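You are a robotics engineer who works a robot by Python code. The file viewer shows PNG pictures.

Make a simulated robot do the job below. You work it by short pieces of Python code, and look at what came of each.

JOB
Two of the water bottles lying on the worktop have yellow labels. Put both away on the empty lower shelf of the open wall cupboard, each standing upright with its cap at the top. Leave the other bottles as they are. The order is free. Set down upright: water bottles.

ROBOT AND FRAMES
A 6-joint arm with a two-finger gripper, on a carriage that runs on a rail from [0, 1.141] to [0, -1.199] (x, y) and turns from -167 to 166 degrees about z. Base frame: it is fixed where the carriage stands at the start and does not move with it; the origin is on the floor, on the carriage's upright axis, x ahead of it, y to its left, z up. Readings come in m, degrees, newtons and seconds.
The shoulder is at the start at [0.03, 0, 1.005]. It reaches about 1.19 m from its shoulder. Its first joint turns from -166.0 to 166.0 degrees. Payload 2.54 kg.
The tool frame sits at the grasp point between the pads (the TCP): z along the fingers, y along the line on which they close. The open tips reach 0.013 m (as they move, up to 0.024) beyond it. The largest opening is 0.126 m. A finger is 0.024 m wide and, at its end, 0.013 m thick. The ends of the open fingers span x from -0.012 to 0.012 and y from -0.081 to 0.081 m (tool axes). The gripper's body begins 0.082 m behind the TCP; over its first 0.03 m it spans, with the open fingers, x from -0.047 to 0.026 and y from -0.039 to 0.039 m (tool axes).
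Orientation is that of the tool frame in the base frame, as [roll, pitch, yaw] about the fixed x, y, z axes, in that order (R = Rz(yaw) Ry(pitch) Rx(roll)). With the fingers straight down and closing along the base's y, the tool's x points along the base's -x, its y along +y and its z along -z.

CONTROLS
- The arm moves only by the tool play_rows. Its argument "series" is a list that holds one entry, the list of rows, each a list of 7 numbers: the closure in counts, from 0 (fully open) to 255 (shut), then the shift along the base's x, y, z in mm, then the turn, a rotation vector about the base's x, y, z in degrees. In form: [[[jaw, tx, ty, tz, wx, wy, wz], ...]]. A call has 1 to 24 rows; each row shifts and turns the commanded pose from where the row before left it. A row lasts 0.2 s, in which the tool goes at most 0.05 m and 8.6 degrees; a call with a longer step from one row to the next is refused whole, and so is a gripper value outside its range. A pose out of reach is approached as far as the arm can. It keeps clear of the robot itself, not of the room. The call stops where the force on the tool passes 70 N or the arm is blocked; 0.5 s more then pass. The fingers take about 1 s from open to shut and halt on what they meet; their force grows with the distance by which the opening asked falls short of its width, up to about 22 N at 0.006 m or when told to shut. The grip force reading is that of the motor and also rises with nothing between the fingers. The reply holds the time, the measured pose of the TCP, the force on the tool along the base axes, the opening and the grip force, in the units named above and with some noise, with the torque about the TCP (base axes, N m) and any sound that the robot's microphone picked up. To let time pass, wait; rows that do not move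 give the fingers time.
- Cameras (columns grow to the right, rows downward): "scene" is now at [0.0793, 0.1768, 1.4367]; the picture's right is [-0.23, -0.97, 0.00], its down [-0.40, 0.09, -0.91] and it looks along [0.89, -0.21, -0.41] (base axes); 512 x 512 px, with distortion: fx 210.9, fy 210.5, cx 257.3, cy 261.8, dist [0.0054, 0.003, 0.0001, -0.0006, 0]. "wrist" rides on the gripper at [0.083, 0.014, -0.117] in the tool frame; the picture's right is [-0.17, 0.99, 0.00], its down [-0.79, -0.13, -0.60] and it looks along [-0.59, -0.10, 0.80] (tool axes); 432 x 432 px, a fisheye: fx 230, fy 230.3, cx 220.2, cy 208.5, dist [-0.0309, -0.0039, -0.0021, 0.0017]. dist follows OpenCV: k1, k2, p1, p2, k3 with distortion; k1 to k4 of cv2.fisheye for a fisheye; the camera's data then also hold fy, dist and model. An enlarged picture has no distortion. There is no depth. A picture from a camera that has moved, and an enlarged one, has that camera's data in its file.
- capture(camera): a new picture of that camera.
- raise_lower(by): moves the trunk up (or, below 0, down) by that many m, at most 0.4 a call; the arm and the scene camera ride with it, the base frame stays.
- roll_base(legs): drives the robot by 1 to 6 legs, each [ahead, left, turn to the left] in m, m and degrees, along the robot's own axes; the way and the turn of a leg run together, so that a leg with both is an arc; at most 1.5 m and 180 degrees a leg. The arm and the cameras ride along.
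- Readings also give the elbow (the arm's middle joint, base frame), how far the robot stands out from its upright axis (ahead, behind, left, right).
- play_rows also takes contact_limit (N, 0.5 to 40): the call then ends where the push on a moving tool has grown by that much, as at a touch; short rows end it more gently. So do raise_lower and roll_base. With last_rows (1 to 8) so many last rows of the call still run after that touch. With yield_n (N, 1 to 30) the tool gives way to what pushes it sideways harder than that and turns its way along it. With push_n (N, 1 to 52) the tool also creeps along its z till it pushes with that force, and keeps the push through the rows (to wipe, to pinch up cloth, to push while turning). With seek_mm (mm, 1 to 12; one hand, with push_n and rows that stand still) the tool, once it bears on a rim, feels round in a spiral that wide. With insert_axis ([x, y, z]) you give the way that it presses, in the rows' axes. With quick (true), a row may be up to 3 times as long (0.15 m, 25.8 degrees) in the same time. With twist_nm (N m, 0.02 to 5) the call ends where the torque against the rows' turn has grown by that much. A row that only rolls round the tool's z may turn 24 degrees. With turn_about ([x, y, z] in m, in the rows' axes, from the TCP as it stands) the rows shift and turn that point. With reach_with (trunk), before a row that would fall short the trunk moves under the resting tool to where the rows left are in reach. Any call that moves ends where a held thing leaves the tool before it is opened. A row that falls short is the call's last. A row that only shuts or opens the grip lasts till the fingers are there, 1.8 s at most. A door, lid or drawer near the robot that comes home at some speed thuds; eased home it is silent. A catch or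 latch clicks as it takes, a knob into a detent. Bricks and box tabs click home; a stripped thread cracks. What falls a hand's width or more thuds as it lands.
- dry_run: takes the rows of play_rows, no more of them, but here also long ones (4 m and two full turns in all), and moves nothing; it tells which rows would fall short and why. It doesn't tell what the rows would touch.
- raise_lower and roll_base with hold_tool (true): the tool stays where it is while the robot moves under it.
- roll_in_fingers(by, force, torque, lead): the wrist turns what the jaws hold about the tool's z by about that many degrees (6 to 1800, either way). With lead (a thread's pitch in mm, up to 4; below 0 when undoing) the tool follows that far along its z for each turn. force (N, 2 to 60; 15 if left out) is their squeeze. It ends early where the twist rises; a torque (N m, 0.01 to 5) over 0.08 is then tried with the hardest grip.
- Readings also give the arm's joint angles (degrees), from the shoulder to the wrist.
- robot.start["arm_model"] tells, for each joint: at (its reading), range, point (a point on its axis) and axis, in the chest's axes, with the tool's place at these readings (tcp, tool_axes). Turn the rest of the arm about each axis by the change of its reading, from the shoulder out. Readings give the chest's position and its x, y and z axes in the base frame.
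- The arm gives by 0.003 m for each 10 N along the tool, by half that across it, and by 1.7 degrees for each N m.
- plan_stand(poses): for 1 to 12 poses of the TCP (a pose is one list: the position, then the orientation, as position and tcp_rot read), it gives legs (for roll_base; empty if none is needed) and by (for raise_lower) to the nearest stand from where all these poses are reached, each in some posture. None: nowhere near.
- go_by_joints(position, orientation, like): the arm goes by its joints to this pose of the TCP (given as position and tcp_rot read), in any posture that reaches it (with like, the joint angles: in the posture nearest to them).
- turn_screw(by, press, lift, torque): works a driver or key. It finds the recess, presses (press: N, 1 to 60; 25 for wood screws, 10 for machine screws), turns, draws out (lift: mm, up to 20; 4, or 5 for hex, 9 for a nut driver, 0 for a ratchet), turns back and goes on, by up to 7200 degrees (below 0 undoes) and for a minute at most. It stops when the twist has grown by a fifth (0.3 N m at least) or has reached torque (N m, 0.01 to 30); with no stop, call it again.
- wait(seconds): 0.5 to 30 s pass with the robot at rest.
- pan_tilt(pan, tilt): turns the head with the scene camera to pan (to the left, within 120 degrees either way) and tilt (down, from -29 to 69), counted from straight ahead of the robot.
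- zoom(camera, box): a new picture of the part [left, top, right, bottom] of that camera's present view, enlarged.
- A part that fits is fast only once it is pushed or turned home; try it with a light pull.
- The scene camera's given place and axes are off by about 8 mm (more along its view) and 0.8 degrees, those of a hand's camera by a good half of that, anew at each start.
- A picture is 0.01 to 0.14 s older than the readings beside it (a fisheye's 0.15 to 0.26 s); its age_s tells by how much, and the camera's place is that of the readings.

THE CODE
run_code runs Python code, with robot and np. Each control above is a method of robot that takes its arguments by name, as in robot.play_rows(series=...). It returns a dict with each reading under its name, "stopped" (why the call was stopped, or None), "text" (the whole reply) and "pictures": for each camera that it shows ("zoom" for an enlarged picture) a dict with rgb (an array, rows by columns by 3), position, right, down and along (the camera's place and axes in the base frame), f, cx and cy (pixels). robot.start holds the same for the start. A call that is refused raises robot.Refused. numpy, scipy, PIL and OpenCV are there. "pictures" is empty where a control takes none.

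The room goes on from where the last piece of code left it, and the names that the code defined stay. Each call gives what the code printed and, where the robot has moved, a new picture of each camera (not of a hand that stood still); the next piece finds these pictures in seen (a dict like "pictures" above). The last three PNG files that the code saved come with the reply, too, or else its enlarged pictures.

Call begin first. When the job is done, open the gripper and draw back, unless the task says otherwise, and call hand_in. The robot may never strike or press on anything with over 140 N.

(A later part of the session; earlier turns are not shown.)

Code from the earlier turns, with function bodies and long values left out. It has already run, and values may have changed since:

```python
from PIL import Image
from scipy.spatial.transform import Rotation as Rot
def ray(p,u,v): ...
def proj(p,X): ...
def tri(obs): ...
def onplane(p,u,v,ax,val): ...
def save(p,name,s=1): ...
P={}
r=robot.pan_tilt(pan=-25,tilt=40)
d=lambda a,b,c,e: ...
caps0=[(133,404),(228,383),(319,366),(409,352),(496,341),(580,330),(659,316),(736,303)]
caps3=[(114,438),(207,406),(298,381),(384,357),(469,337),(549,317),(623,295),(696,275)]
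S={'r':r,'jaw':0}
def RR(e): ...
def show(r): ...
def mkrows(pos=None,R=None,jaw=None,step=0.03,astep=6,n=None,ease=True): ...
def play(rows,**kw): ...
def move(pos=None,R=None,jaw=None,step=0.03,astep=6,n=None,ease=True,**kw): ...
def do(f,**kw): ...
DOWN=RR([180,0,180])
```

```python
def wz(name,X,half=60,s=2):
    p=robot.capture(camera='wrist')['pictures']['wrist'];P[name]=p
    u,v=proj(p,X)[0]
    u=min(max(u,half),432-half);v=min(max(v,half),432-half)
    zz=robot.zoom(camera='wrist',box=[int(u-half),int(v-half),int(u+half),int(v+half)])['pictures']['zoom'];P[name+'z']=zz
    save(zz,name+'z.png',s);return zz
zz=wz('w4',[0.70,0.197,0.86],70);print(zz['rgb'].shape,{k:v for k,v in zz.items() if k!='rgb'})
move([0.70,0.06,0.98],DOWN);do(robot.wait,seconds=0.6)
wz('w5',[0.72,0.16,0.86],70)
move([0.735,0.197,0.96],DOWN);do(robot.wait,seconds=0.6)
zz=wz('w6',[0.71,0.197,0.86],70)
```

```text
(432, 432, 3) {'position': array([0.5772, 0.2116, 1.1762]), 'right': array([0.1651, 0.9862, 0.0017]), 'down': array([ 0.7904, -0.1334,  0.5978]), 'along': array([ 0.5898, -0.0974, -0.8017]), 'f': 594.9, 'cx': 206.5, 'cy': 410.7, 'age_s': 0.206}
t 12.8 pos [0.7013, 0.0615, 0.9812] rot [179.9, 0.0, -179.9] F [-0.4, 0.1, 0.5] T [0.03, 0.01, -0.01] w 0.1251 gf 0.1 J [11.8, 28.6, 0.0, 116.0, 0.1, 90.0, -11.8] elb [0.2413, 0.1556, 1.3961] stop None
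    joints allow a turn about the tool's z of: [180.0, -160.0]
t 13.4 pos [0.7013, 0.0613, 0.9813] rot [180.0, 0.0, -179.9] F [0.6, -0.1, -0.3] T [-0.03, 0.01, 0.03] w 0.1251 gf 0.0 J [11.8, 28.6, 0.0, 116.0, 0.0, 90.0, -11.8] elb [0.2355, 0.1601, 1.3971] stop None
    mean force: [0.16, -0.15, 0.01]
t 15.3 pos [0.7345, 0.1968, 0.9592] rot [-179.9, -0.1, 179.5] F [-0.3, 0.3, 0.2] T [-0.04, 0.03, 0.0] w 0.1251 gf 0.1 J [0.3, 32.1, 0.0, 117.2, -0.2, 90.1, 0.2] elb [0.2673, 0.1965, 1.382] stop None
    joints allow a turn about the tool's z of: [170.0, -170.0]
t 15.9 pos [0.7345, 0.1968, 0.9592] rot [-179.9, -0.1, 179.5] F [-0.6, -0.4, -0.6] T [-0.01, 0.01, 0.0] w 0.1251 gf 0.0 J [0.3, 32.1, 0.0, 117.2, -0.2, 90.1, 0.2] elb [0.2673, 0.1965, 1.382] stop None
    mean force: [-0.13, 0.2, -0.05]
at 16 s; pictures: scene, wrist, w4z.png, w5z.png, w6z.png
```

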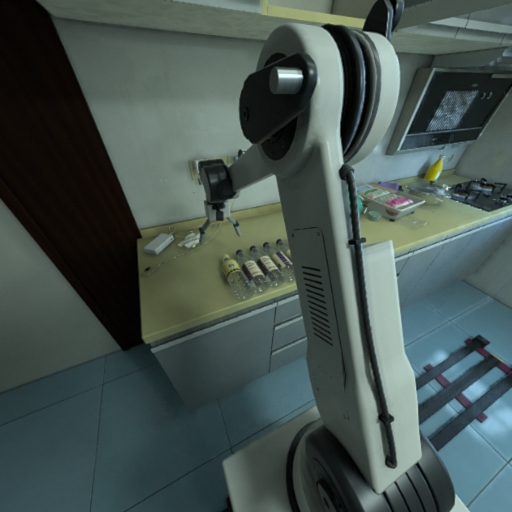

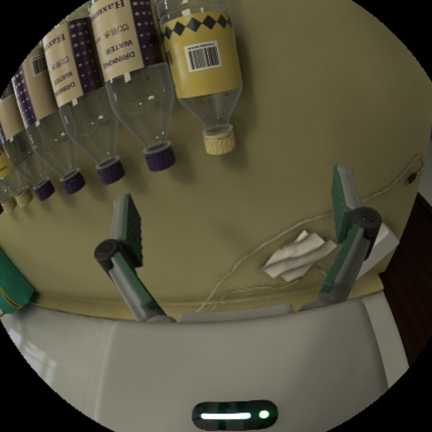

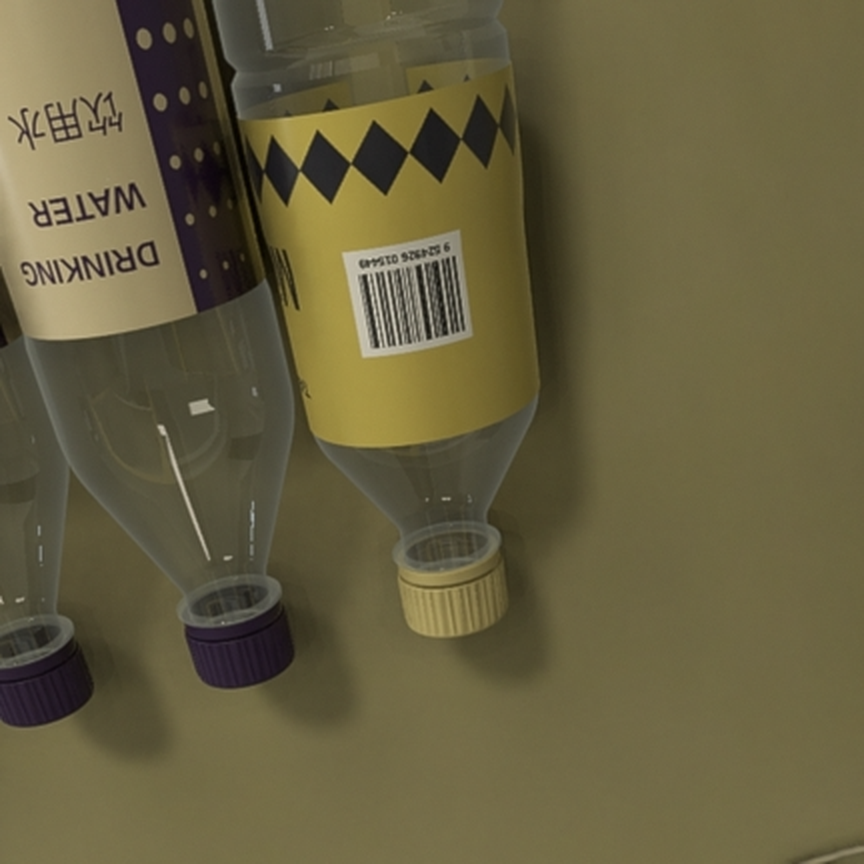

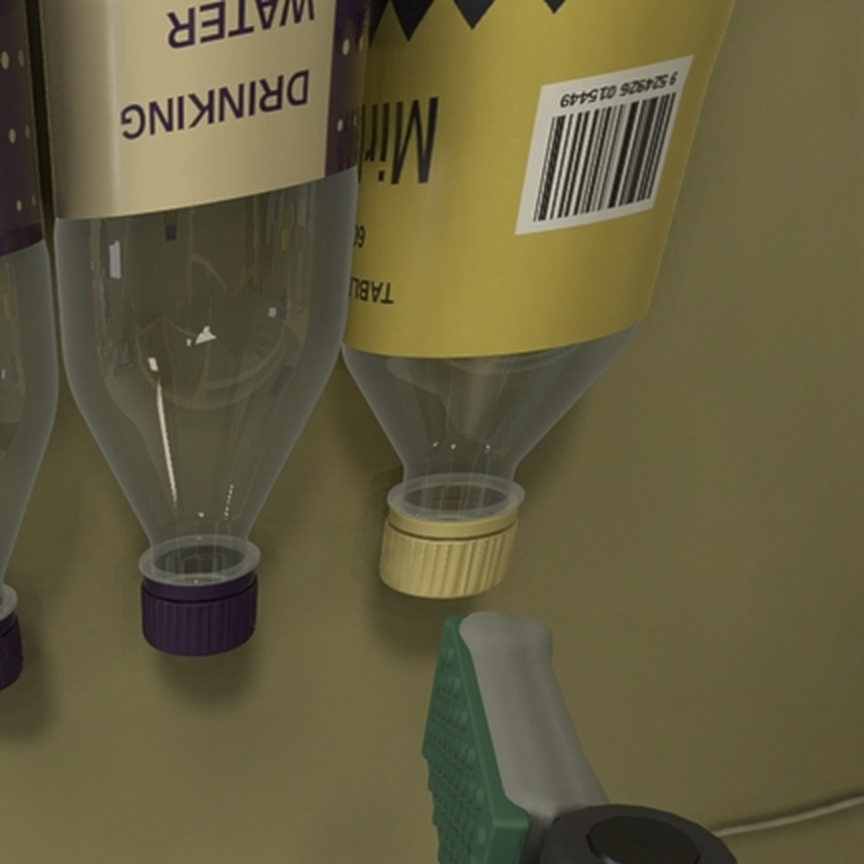

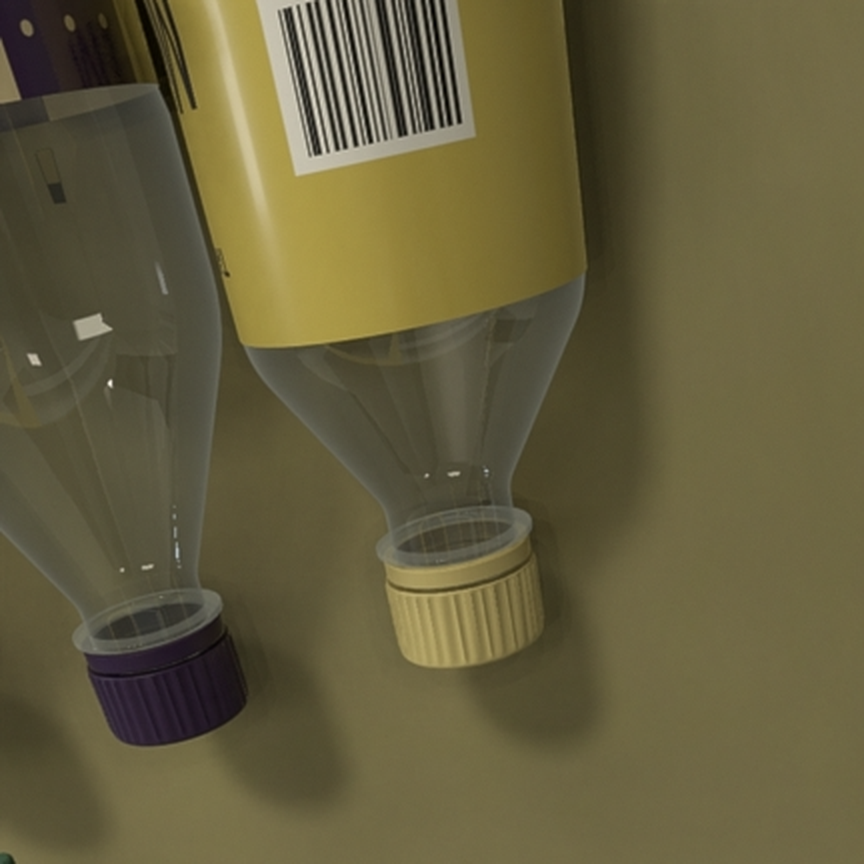

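```python
def T(*a): 
    X,e=tri([(P[n],u/2,v/2) for n,u,v in a]);print(np.round(X,4),e);return X
print('ring1');T(('w4z',447,548),('w5z',456,497),('w6z',454,540))
print('ring2');T(('w4z',230,601),('w5z',200,561),('w6z',148,622))
print('cap1');T(('w4z',454,598),('w5z',449,553),('w6z',466,609))
print('bc');T(('w4z',362,358),('w5z',515,235),('w6z',297,175))
T(('w4z',473,336),('w5z',654,208),('w6z',476,136))
# widths
for n,a,b in [('w6z',(377,552),(532,524)),('w6z',(392,626),(543,597)),('w6z',(245,346),(586,270))]:
    A=onplane(P[n],a[0]/2,a[1]/2,2,0.86);B=onplane(P[n],b[0]/2,b[1]/2,2,0.86);print(A,B,np.linalg.norm(A-B))
print(onplane(P['w4'],466/2.3,50/2.3,2,0.86))
```

```text
ring1
[0.718  0.1978 0.8537] [0.0011, 0.0005, 0.0006]
ring2
[0.7237 0.1319 0.8546] [0.001, 0.0003, 0.0009]
cap1
[0.7324 0.1976 0.8556] [0.0016, 0.0004, 0.0012]
bc
[0.6542 0.1863 0.8827] [0.001, 0.0004, 0.0008]
[0.6541 0.2129 0.8811] [0.001, 0.0004, 0.0008]
[0.71532922 0.18252908 0.86      ] [0.71526992 0.21314837 0.86      ] 0.030619341991287383
[0.73047925 0.18222484 0.86      ] [0.72983664 0.21333997 0.86      ] 0.031121768276661937
[0.6761365  0.16759997 0.86      ] [0.67507067 0.22801307 0.86      ] 0.06042250551954712
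[0.51318503 0.20009726 0.86      ]
at 16 s; pictures: none, as the robot has not moved
```

```python
play([[158,0,0,0,0,0,0]]*2)
move([0.729,0.198,0.905],DOWN,step=0.015)
do(robot.wait,seconds=0.5)
zz=wz('w7',[0.73,0.198,0.875],80)
robot.pan_tilt(pan=-5,tilt=35)
p=robot.capture(camera='scene')['pictures']['scene']
def sz(name,X,half=40,s=2):
    p=robot.capture(camera='scene')['pictures']['scene'];P[name]=p
    u,v=proj(p,X)[0]
    u=min(max(u,half),512-half);v=min(max(v,half),512-half)
    zz=robot.zoom(camera='scene',box=[int(u-half),int(v-half),int(u+half),int(v+half)])['pictures']['zoom'];P[name+'z']=zz
    save(zz,name+'z.png',s);return zz
_=sz('s7',[0.68,0.18,0.88],45)
```

```text
t 17.0 pos [0.7345, 0.1968, 0.9593] rot [-179.9, -0.1, 179.5] F [-0.8, -0.2, 1.5] T [0.03, 0.02, 0.0] w 0.0458 gf 0.1 J [0.3, 32.1, 0.0, 117.2, -0.2, 90.1, 0.2] elb [0.2659, 0.1987, 1.3857] stop None
    mean force: [0.02, -0.07, 0.2]
    joints allow a turn about the tool's z of: [170.0, -170.0]
t 18.7 pos [0.729, 0.1981, 0.9041] rot [179.7, 0.2, -179.9] F [-0.5, 0.7, 0.2] T [0.01, 0.0, 0.02] w 0.0458 gf 0.1 J [0.4, 35.0, 0.0, 124.1, 0.3, 89.8, -0.4] elb [0.2855, 0.1956, 1.3711] stop None
    joints allow a turn about the tool's z of: [170.0, -170.0]
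t 19.2 pos [0.729, 0.198, 0.904] rot [179.7, 0.2, -179.9] F [0.0, 0.7, 0.6] T [-0.02, -0.02, -0.01] w 0.0458 gf 0.1 J [0.4, 35.0, 0.0, 124.1, 0.3, 89.8, -0.4] elb [0.2855, 0.1956, 1.3711] stop None
    mean force: [-0.2, -0.15, -0.13]
at 20 s; pictures: scene, wrist, w7z.png, s7z.png
```

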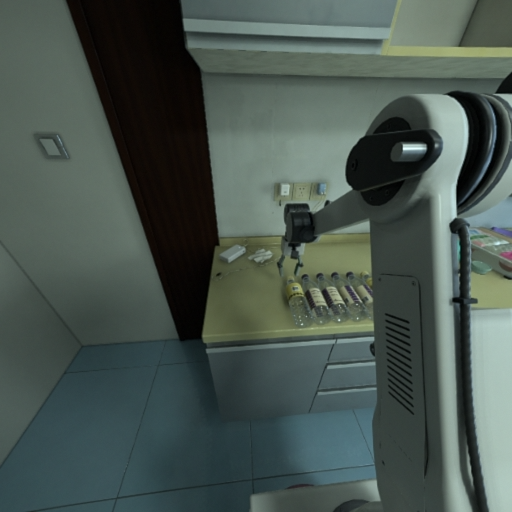

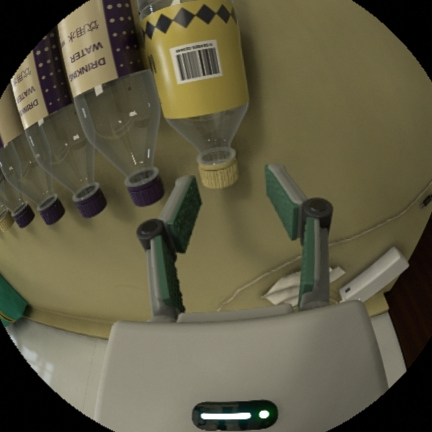

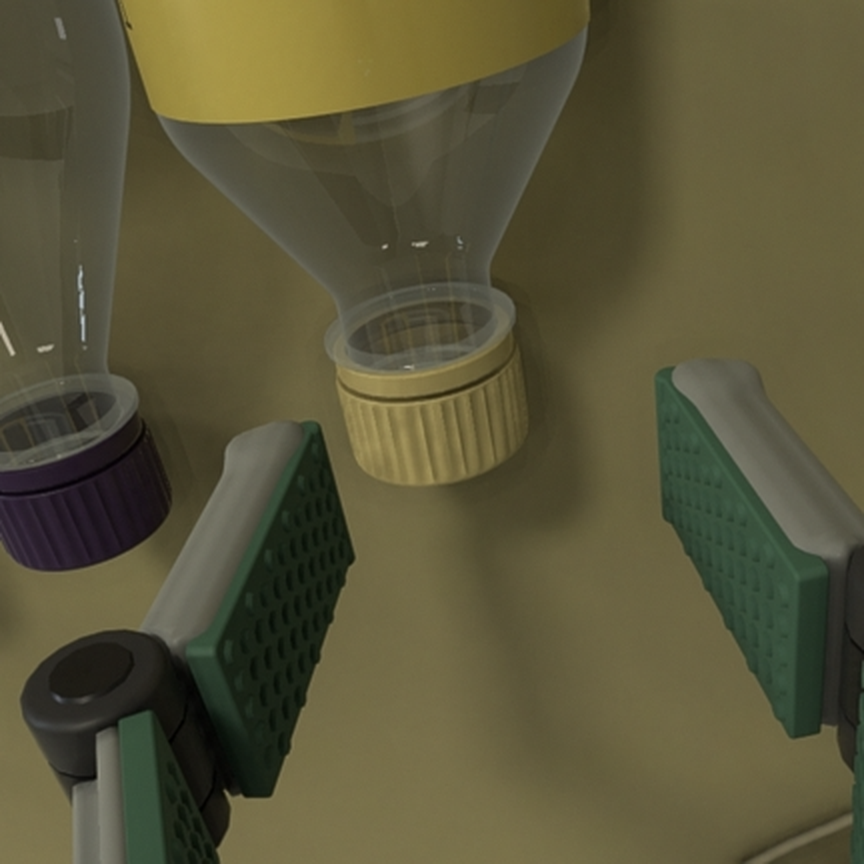

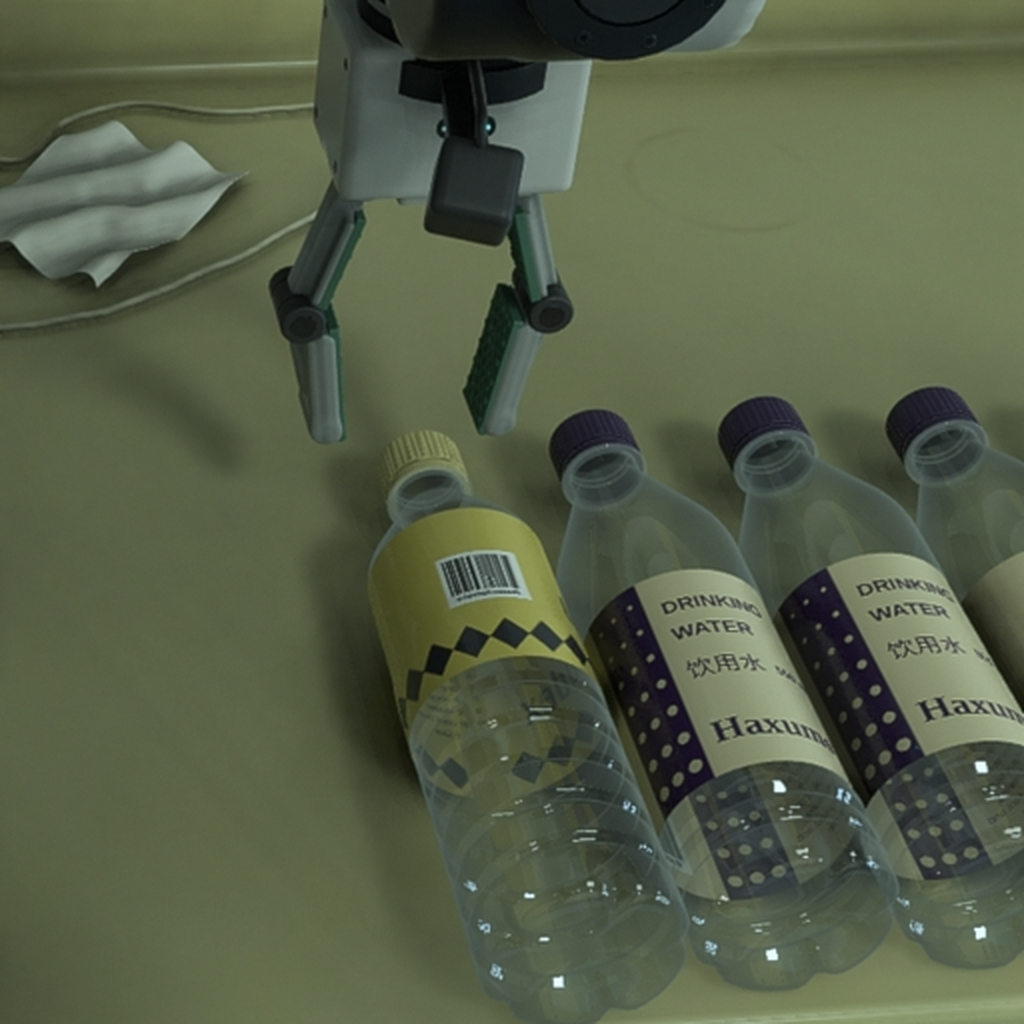

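```python
T(('w4z',447,548),('w5z',456,497),('w6z',454,540),('w7z',420,341))
T(('w4z',454,598),('w5z',449,553),('w6z',466,609),('w7z',434,412))
r=S['r'];R0=RR(r['tcp_rot']);p0=np.array(r['position'])
for zt in [0.018,0.021,0.024]:
    print(zt,[np.round(R0.inv().apply(onplane(P['w7z'],u/2,v/2,2,p0[2]-zt)-p0),4) for u,v in [(318,424),(657,375),(354,558),(664,520)]])
```

```text
[0.7181 0.1977 0.8543] [0.0009, 0.0008, 0.0007, 0.0009]
[0.7323 0.1976 0.8554] [0.0017, 0.0003, 0.001, 0.0006]
0.018 [array([ 0.0144, -0.0141,  0.0179]), array([0.014 , 0.0328, 0.0181]), array([-0.0089, -0.014 ,  0.018 ]), array([-0.0099,  0.0328,  0.0182])]
0.021 [array([ 0.0128, -0.0147,  0.0209]), array([0.0124, 0.0332, 0.0211]), array([-0.011 , -0.0146,  0.021 ]), array([-0.012 ,  0.0332,  0.0212])]
0.024 [array([ 0.0113, -0.0154,  0.0239]), array([0.0108, 0.0337, 0.0241]), array([-0.0131, -0.0153,  0.024 ]), array([-0.0141,  0.0336,  0.0242])]
at 20 s; pictures: none, as the robot has not moved
```

```python
for zt in [0.883]:
    print([np.round(onplane(P['s7z'],u/2,v/2,2,zt),4) for u,v in [(346,438),(477,432)]])
print('cap',onplane(P['s7z'],424/2,462/2,2,0.855),'ring',onplane(P['s7z'],429/2,494/2,2,0.855))
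print('tips tri');T(('s7z',346,438),('w7z',657,375));T(('s7z',477,432),('w7z',318,424))
print('ring tri');T(('s7z',429,494),('w7z',420,341))
p=P['w7']
print('cam in tool',R0.inv().apply(p['position']-p0))
im=Image.fromarray(P['w6']['rgb']).resize((1296,1296),Image.LANCZOS)
from PIL import ImageDraw
def overlay(p,pts,name,s=3):
    im=Image.fromarray(p['rgb']).resize((p['rgb'].shape[1]*s,p['rgb'].shape[0]*s),Image.LANCZOS);d=ImageDraw.Draw(im)
    for u,v in proj(p,pts):
        u=(u+.5)*s;v=(v+.5)*s;d.ellipse([u-3,v-3,u+3,v+3],fill=(255,0,0))
    im.save(name)
R6=RR([-179.9,-0.1,179.5]);p6=np.array([0.7345,0.1968,0.9592])
overlay(P['w6'],[p6+R6.apply([a,b,0.013]) for a in(-.012,.012) for b in(-.063,.063)]+[p6+R6.apply([a,b,-0.082]) for a in(.026,) for b in(-.039,0,.039)],'o6.png',2)
```

```text
[array([0.7244, 0.2299, 0.883 ]), array([0.7236, 0.183 , 0.883 ])]
cap [0.7420305  0.19549908 0.855     ] ring [0.72405261 0.19758069 0.855     ]
tips tri
[0.7134 0.2314 0.8909] [0.0014, 0.0014]
[0.7111 0.1862 0.8933] [0.0007, 0.0007]
ring tri
[0.7162 0.1989 0.8615] [0.001, 0.001]
cam in tool [ 0.08357018  0.0146553  -0.11621728]
at 20 s; pictures: o6.png
```

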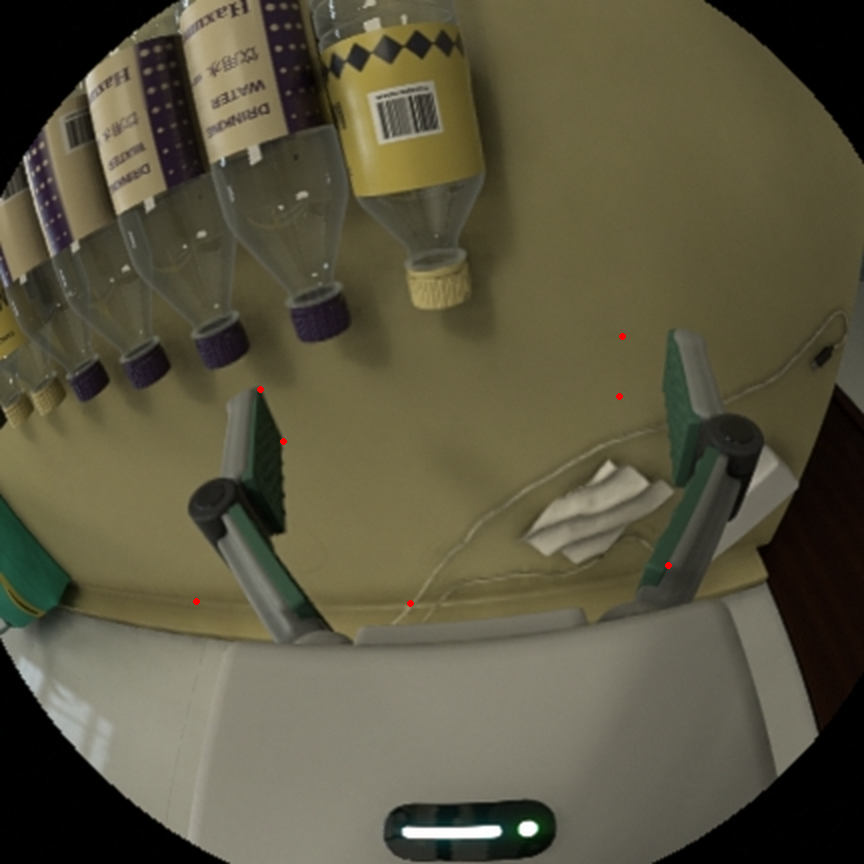

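```python
move([0.729,0.1895,0.885],DOWN,step=0.008)
do(robot.wait,seconds=0.5)
zz=wz('w8',[0.73,0.198,0.865],80)
_=sz('s8',[0.72,0.19,0.88],30)
```

```text
t 21.8 pos [0.7287, 0.189, 0.8858] rot [-179.7, 0.1, -179.9] F [0.6, 0.0, 0.7] T [0.0, 0.01, 0.0] w 0.0458 gf 0.0 J [0.9, 36.3, 0.0, 126.2, -0.2, 89.9, -1.0] elb [0.296, 0.1964, 1.3673] stop None
    joints allow a turn about the tool's z of: [170.0, -170.0]
t 22.3 pos [0.7286, 0.1889, 0.8857] rot [-179.7, 0.1, -179.9] F [0.4, -0.3, 0.2] T [-0.01, -0.01, 0.04] w 0.0458 gf 0.1 J [0.9, 36.3, 0.0, 126.2, -0.2, 89.9, -1.0] elb [0.296, 0.1964, 1.3673] stop None
    mean force: [0.01, -0.14, 0.45]
at 22 s; pictures: scene, wrist, w8z.png, s8z.png
```

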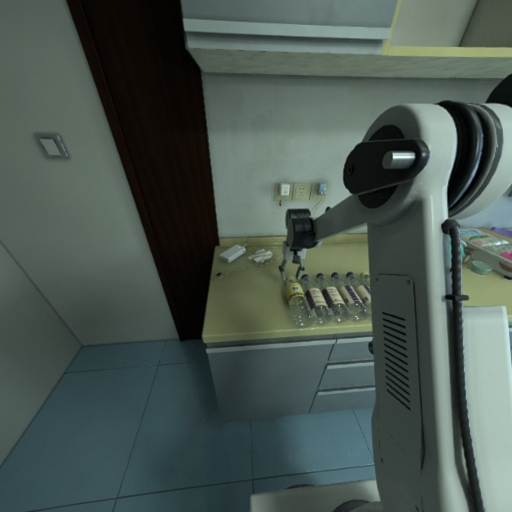

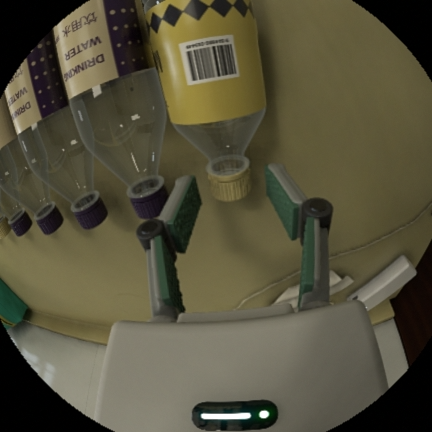

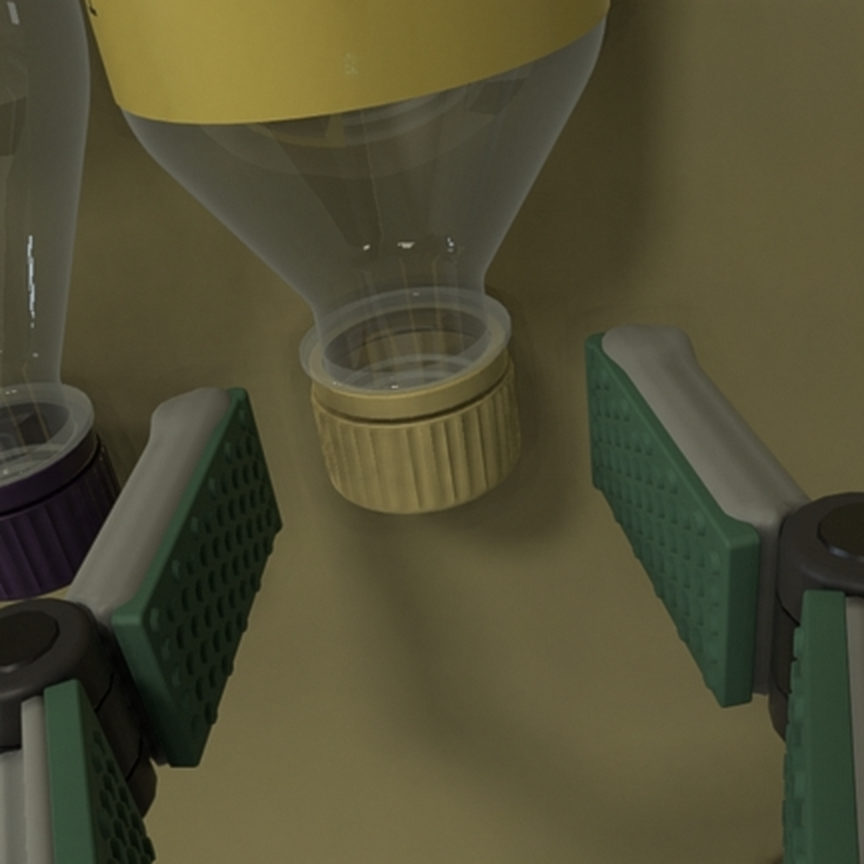

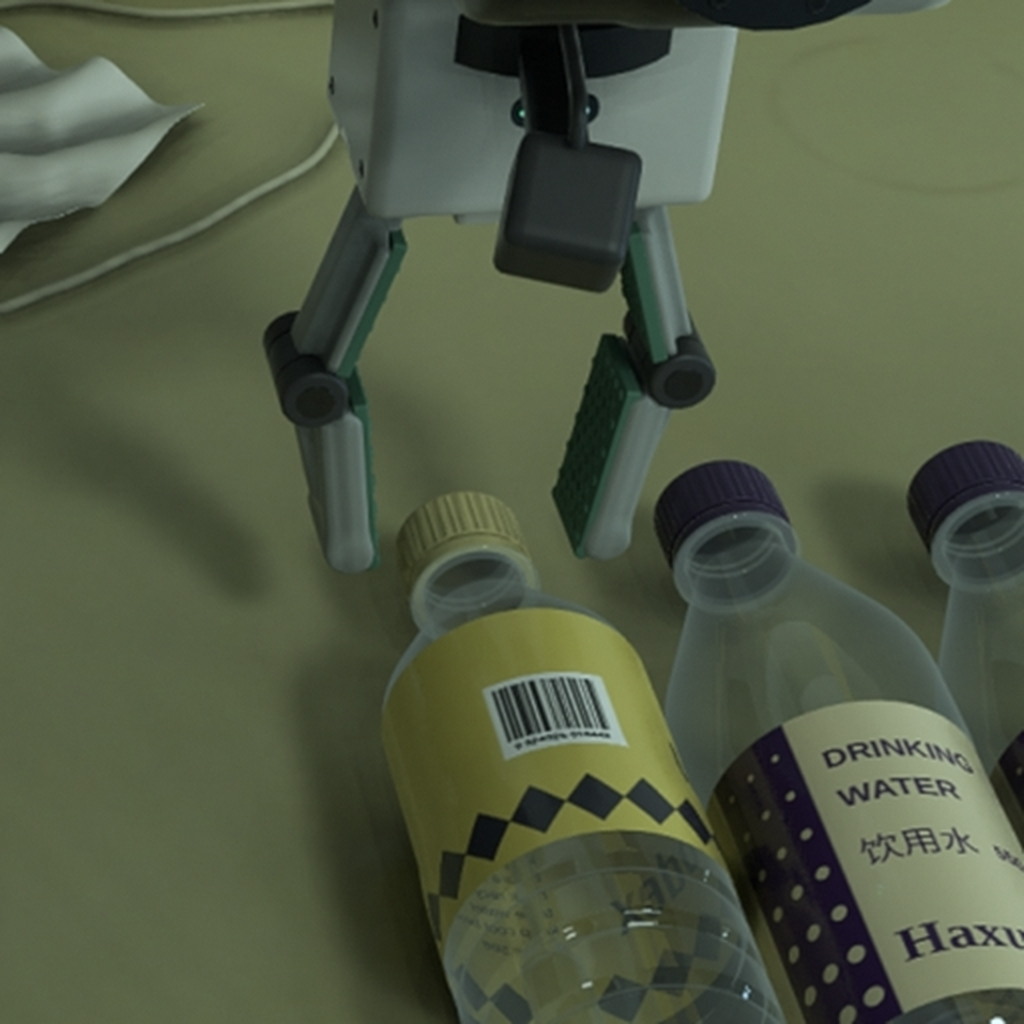

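```python
move([0.7295,0.1895,0.859],DOWN,step=0.008,contact_limit=5)
zz=wz('w9',[0.73,0.198,0.855],80)
if not S['r']['stopped']:
    play([[170,0,0,0,0,0,0],[182,0,0,0,0,0,0],[194,0,0,0,0,0,0],[210,0,0,0,0,0,0],[255,0,0,0,0,0,0],[255,0,0,0,0,0,0],[255,0,0,0,0,0,0]])
zz=wz('w10',[0.73,0.198,0.855],80)
_=sz('s10',[0.70,0.19,0.88],40)
```

```text
t 24.1 pos [0.7298, 0.19, 0.8591] rot [179.8, -0.3, -179.9] F [-0.2, 0.0, 0.3] T [-0.01, 0.05, 0.0] w 0.0458 gf 0.0 J [1.1, 38.6, 0.0, 129.0, 0.2, 90.2, -1.1] elb [0.3102, 0.1952, 1.3526] stop None
    joints allow a turn about the tool's z of: [170.0, -170.0]
t 26.5 pos [0.73, 0.1901, 0.8593] rot [179.8, -0.3, -179.9] F [-0.1, -1.1, 0.6] T [0.0, 0.02, 0.01] w 0.0246 gf 21.5 J [1.1, 38.6, 0.0, 129.0, 0.2, 90.2, -1.1] elb [0.3098, 0.1954, 1.3563] stop None
    mean force: [-0.05, -0.14, 0.04]
    joints allow a turn about the tool's z of: [170.0, -170.0]
at 27 s; pictures: scene, wrist, w9z.png, w10z.png, s10z.png
```

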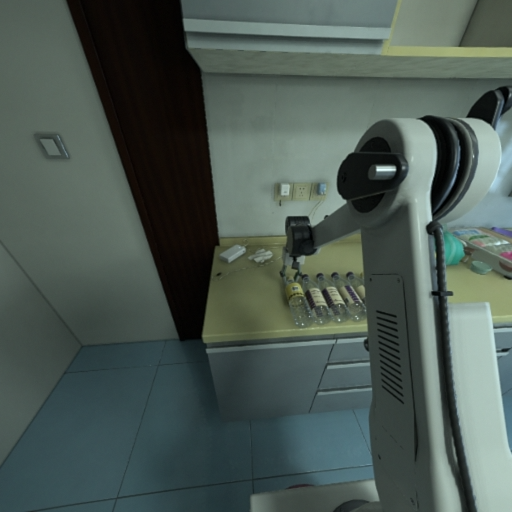

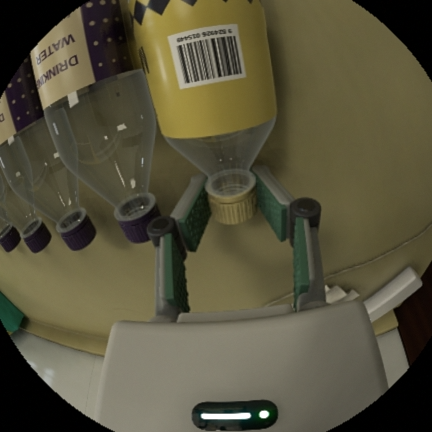

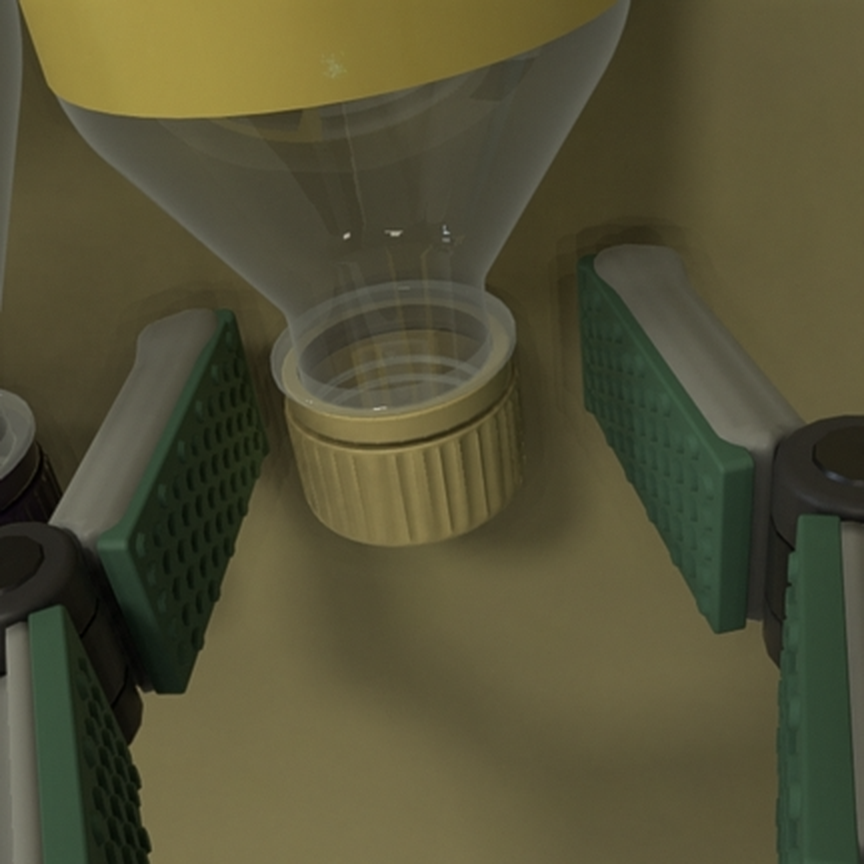

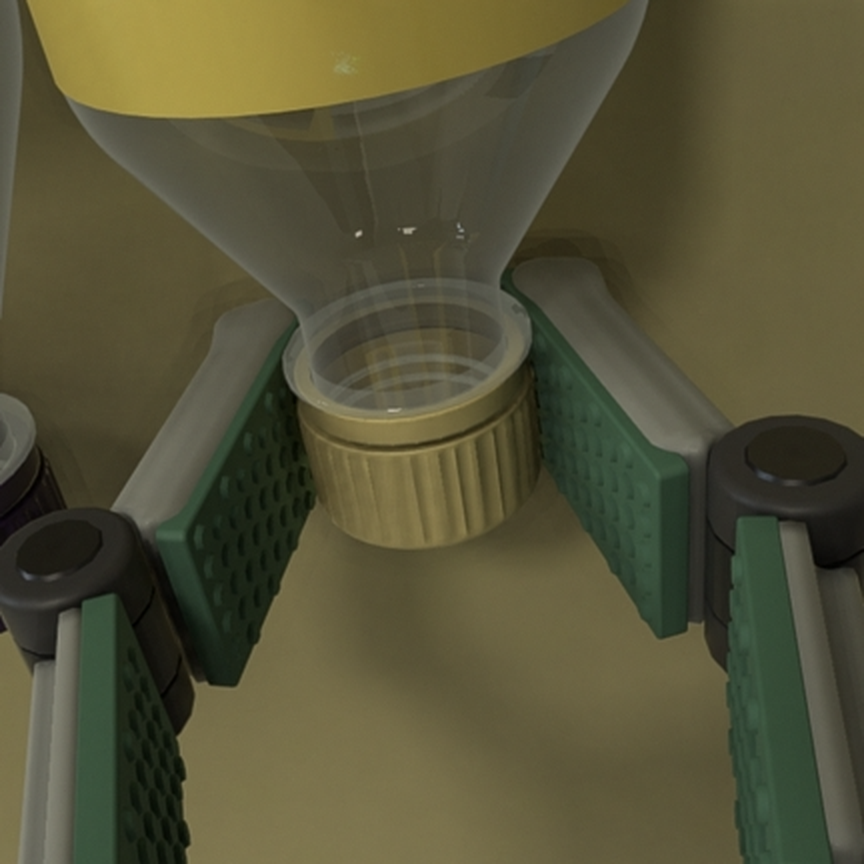

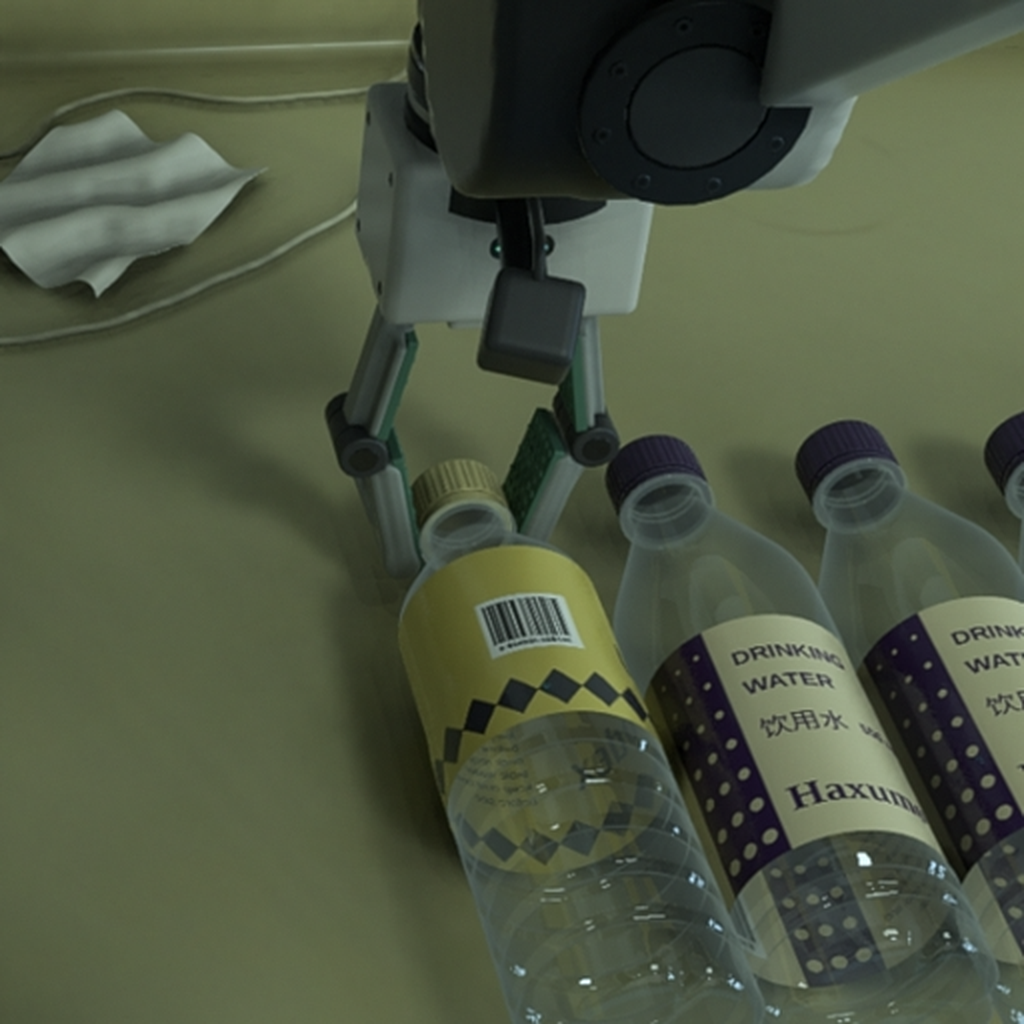

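```python
do(robot.wait,seconds=1.5)
play([[255,0,0,2,0,0,0],[255,0,0,3,0,0,0],[255,0,0,4,0,0,0],[255,0,0,4,0,0,0],[255,0,0,2,0,0,0]])
do(robot.wait,seconds=1.5)
zz=wz('w11',[0.73,0.198,0.87],80)
_=sz('s11',[0.65,0.19,0.88],50)
```

```text
t 28.0 pos [0.73, 0.1901, 0.8593] rot [179.8, -0.3, -179.9] F [0.0, 0.5, 0.4] T [-0.01, 0.0, 0.0] w 0.0246 gf 21.2 J [1.1, 38.6, 0.0, 129.0, 0.2, 90.2, -1.1] elb [0.3098, 0.1954, 1.3563] stop None
    mean force: [0.4, 0.1, 0.23]
t 29.4 pos [0.7299, 0.1896, 0.8742] rot [179.8, -0.3, -179.9] F [0.3, -0.3, -0.2] T [0.0, 0.0, 0.01] w 0.0246 gf 21.3 J [1.0, 37.5, 0.0, 127.4, 0.2, 90.2, -1.0] elb [0.3061, 0.1974, 1.3597] stop None
    joints allow a turn about the tool's z of: [170.0, -170.0]
t 30.9 pos [0.73, 0.1897, 0.8743] rot [179.8, -0.3, -179.9] F [0.1, -0.3, -0.7] T [0.01, -0.06, 0.04] w 0.0246 gf 21.4 J [1.0, 37.5, 0.0, 127.3, 0.2, 90.2, -1.0] elb [0.3026, 0.195, 1.3559] stop None
    mean force: [-0.05, -0.14, -0.21]
at 31 s; pictures: scene, wrist, w11z.png, s11z.png
```

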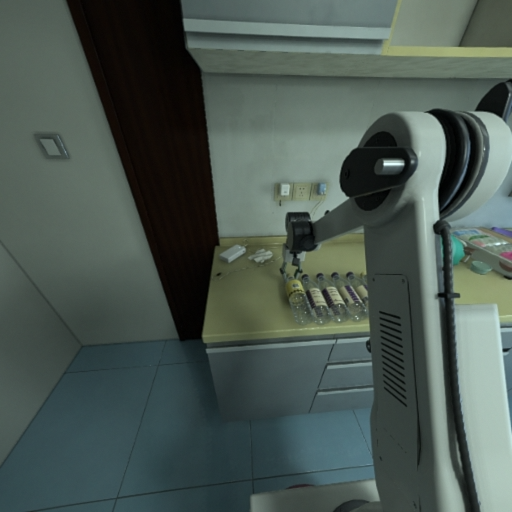

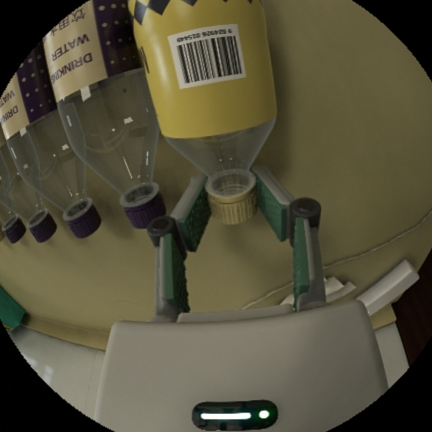

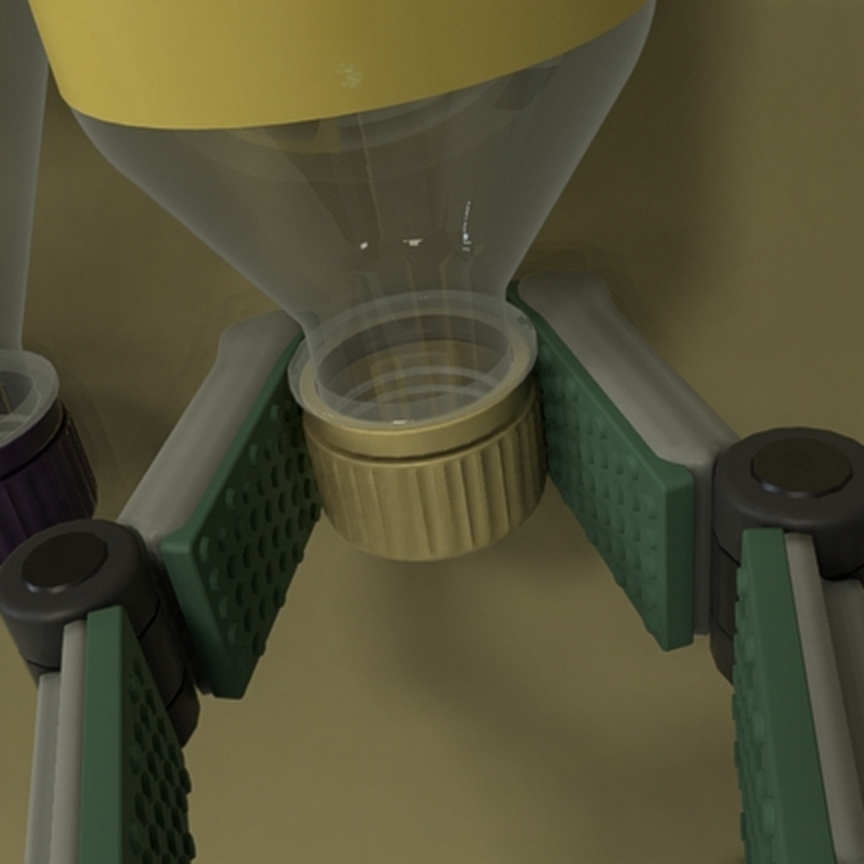

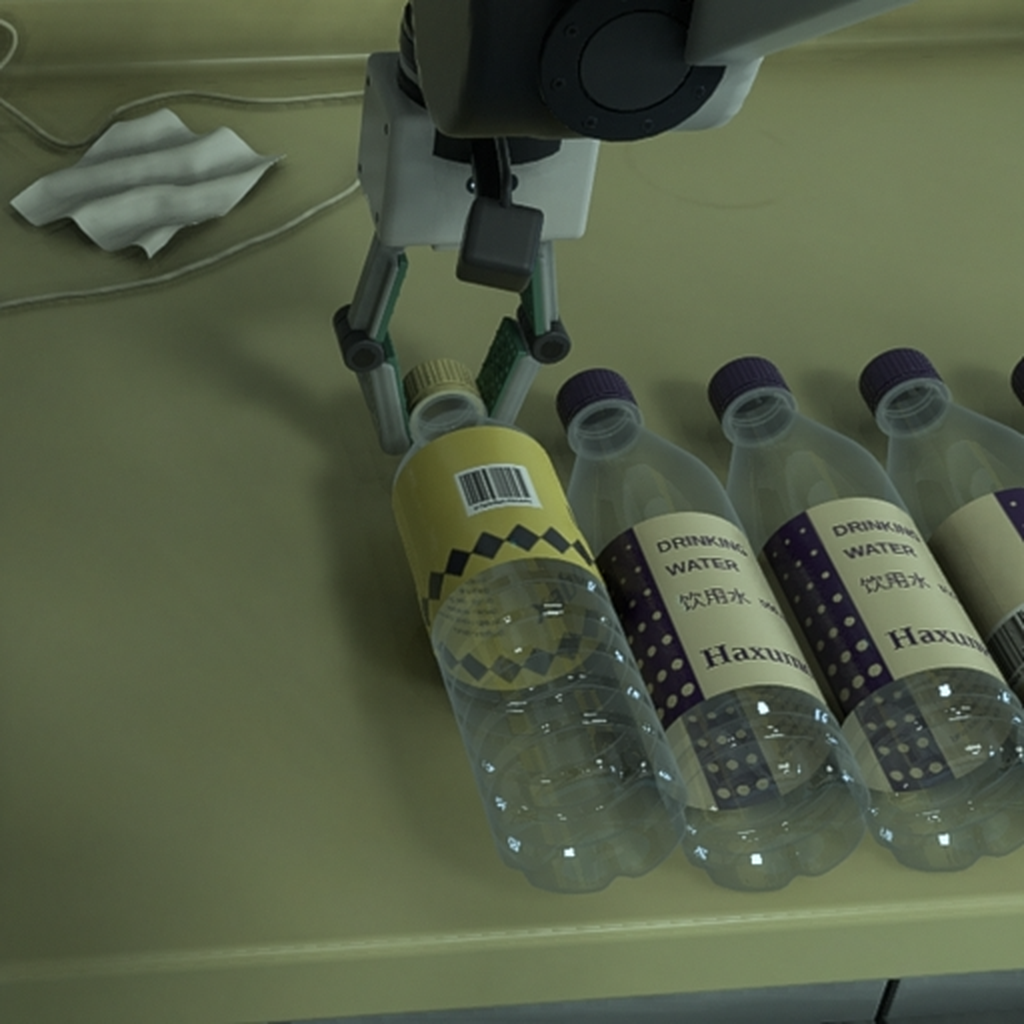

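```python
play([[255,0,0,4,0,0,0],[255,0,0,7,0,0,0]]+[[255,0,0,10,0,0,0]]*6+[[255,0,0,7,0,0,0],[255,0,0,3,0,0,0]])
move([0.68,0.19,1.08],DOWN,step=0.025)
HOR=Rot.from_rotvec([0,-90,0],degrees=True)*DOWN
print(np.round(HOR.as_matrix(),3))
rows=mkrows([0.64,0.2,1.30],HOR,astep=5)
print(len(rows));print(robot.dry_run(series=[rows])['text'])
_=sz('s12',[0.63,0.1,0.95],80)
```

```text
t 33.3 pos [0.729, 0.1904, 0.9542] rot [179.8, -0.3, -179.9] F [0.0, 0.5, -0.2] T [-0.03, -0.02, -0.01] w 0.0246 gf 22.1 J [1.0, 31.9, 0.0, 118.1, 0.2, 90.2, -1.0] elb [0.2665, 0.1965, 1.3835] stop None
    joints allow a turn about the tool's z of: [170.0, -170.0]
t 35.3 pos [0.68, 0.189, 1.0802] rot [179.8, -0.3, -179.9] F [0.1, 0.0, -0.5] T [-0.01, -0.01, 0.01] w 0.0246 gf 21.0 J [1.2, 20.0, 0.0, 105.3, 0.2, 90.2, -1.2] elb [0.1832, 0.1963, 1.4249] stop None
    joints allow a turn about the tool's z of: [170.0, -170.0]
[[-0. -0.  1.]
 [ 0.  1.  0.]
 [-1.  0. -0.]]
21
every row is in reach
at 35 s; pictures: scene, wrist, s12z.png
```

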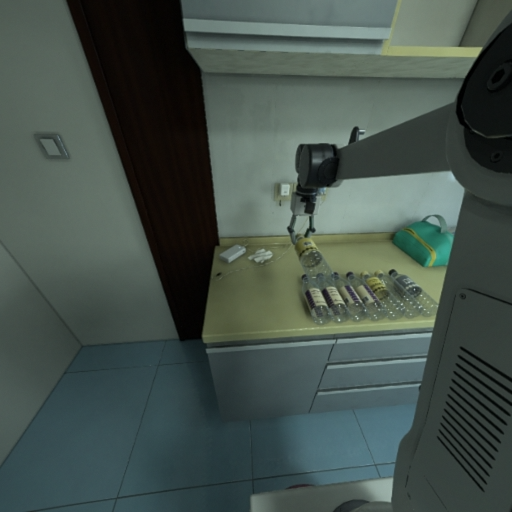

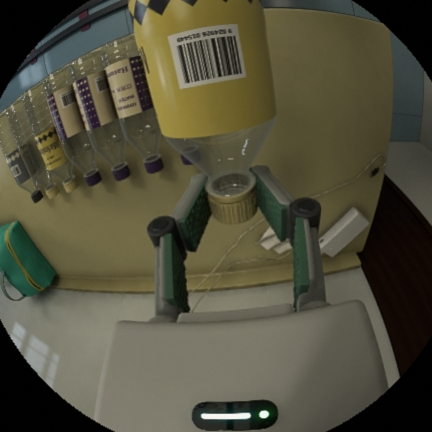

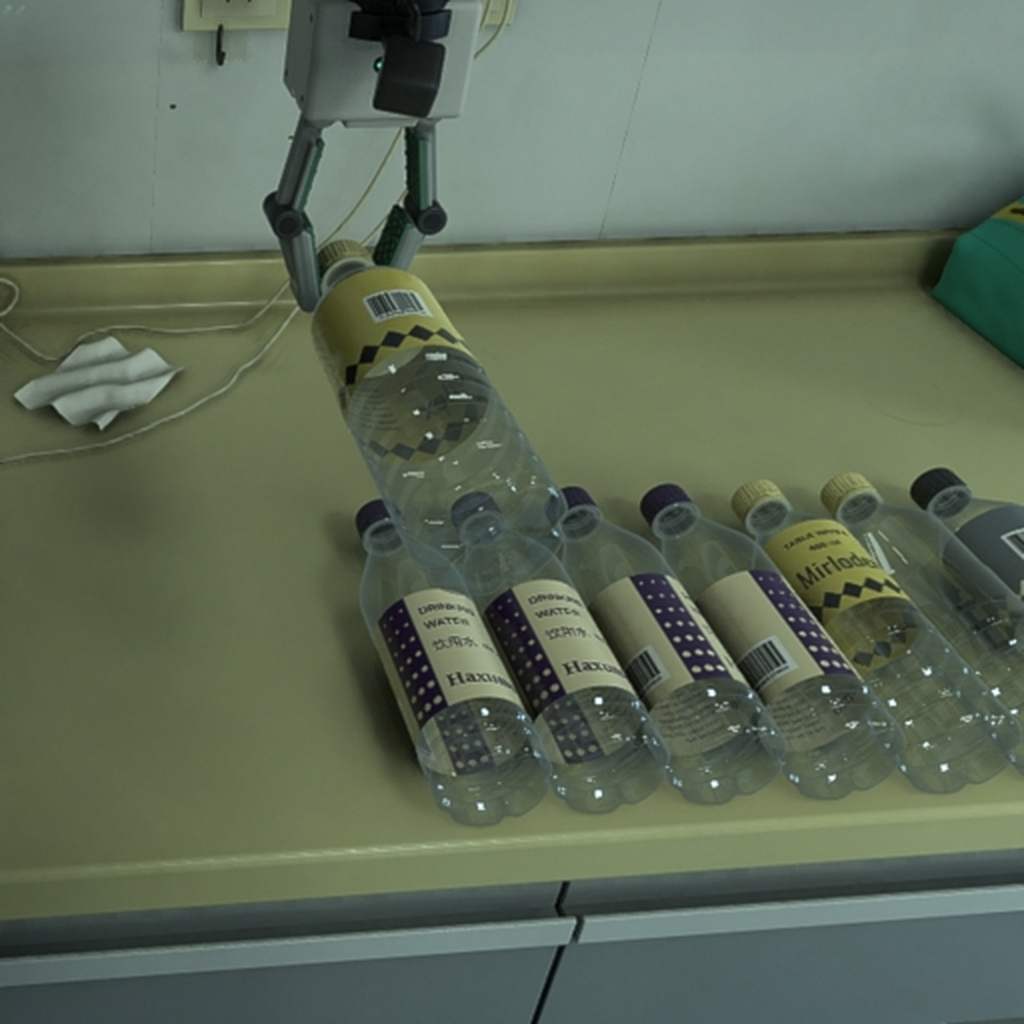

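```python
rows=mkrows([0.64,0.02,1.30],HOR,astep=4.5)
print(len(rows));t=robot.dry_run(series=[rows])['text'];print(t)
if 'every row is in reach' in t:
    play(rows)
    do(robot.wait,seconds=0.6)
    robot.pan_tilt(pan=-20,tilt=10)
    _=sz('s13',[0.64,0.02,1.2],80)
```

```text
23
every row is in reach
t 40.5 pos [0.6395, 0.0211, 1.3005] rot [17.8, 89.4, 17.8] F [0.2, 0.3, 0.2] T [-0.01, 0.0, 0.0] w 0.0246 gf 22.1 J [25.7, -9.1, 0.0, 110.9, 91.3, 25.6, -91.0] elb [-0.0369, 0.2325, 1.447] stop None
    joints allow a turn about the tool's z of: [260.0, -80.0]
t 41.1 pos [0.6395, 0.0211, 1.3005] rot [18.1, 89.4, 18.2] F [0.0, -0.3, -0.4] T [0.01, -0.02, 0.0] w 0.0246 gf 21.6 J [25.7, -9.1, 0.0, 110.9, 91.3, 25.5, -91.0] elb [-0.0369, 0.2325, 1.447] stop None
    mean force: [-0.13, 0.24, -0.01]
at 42 s; pictures: scene, wrist, s13z.png
```

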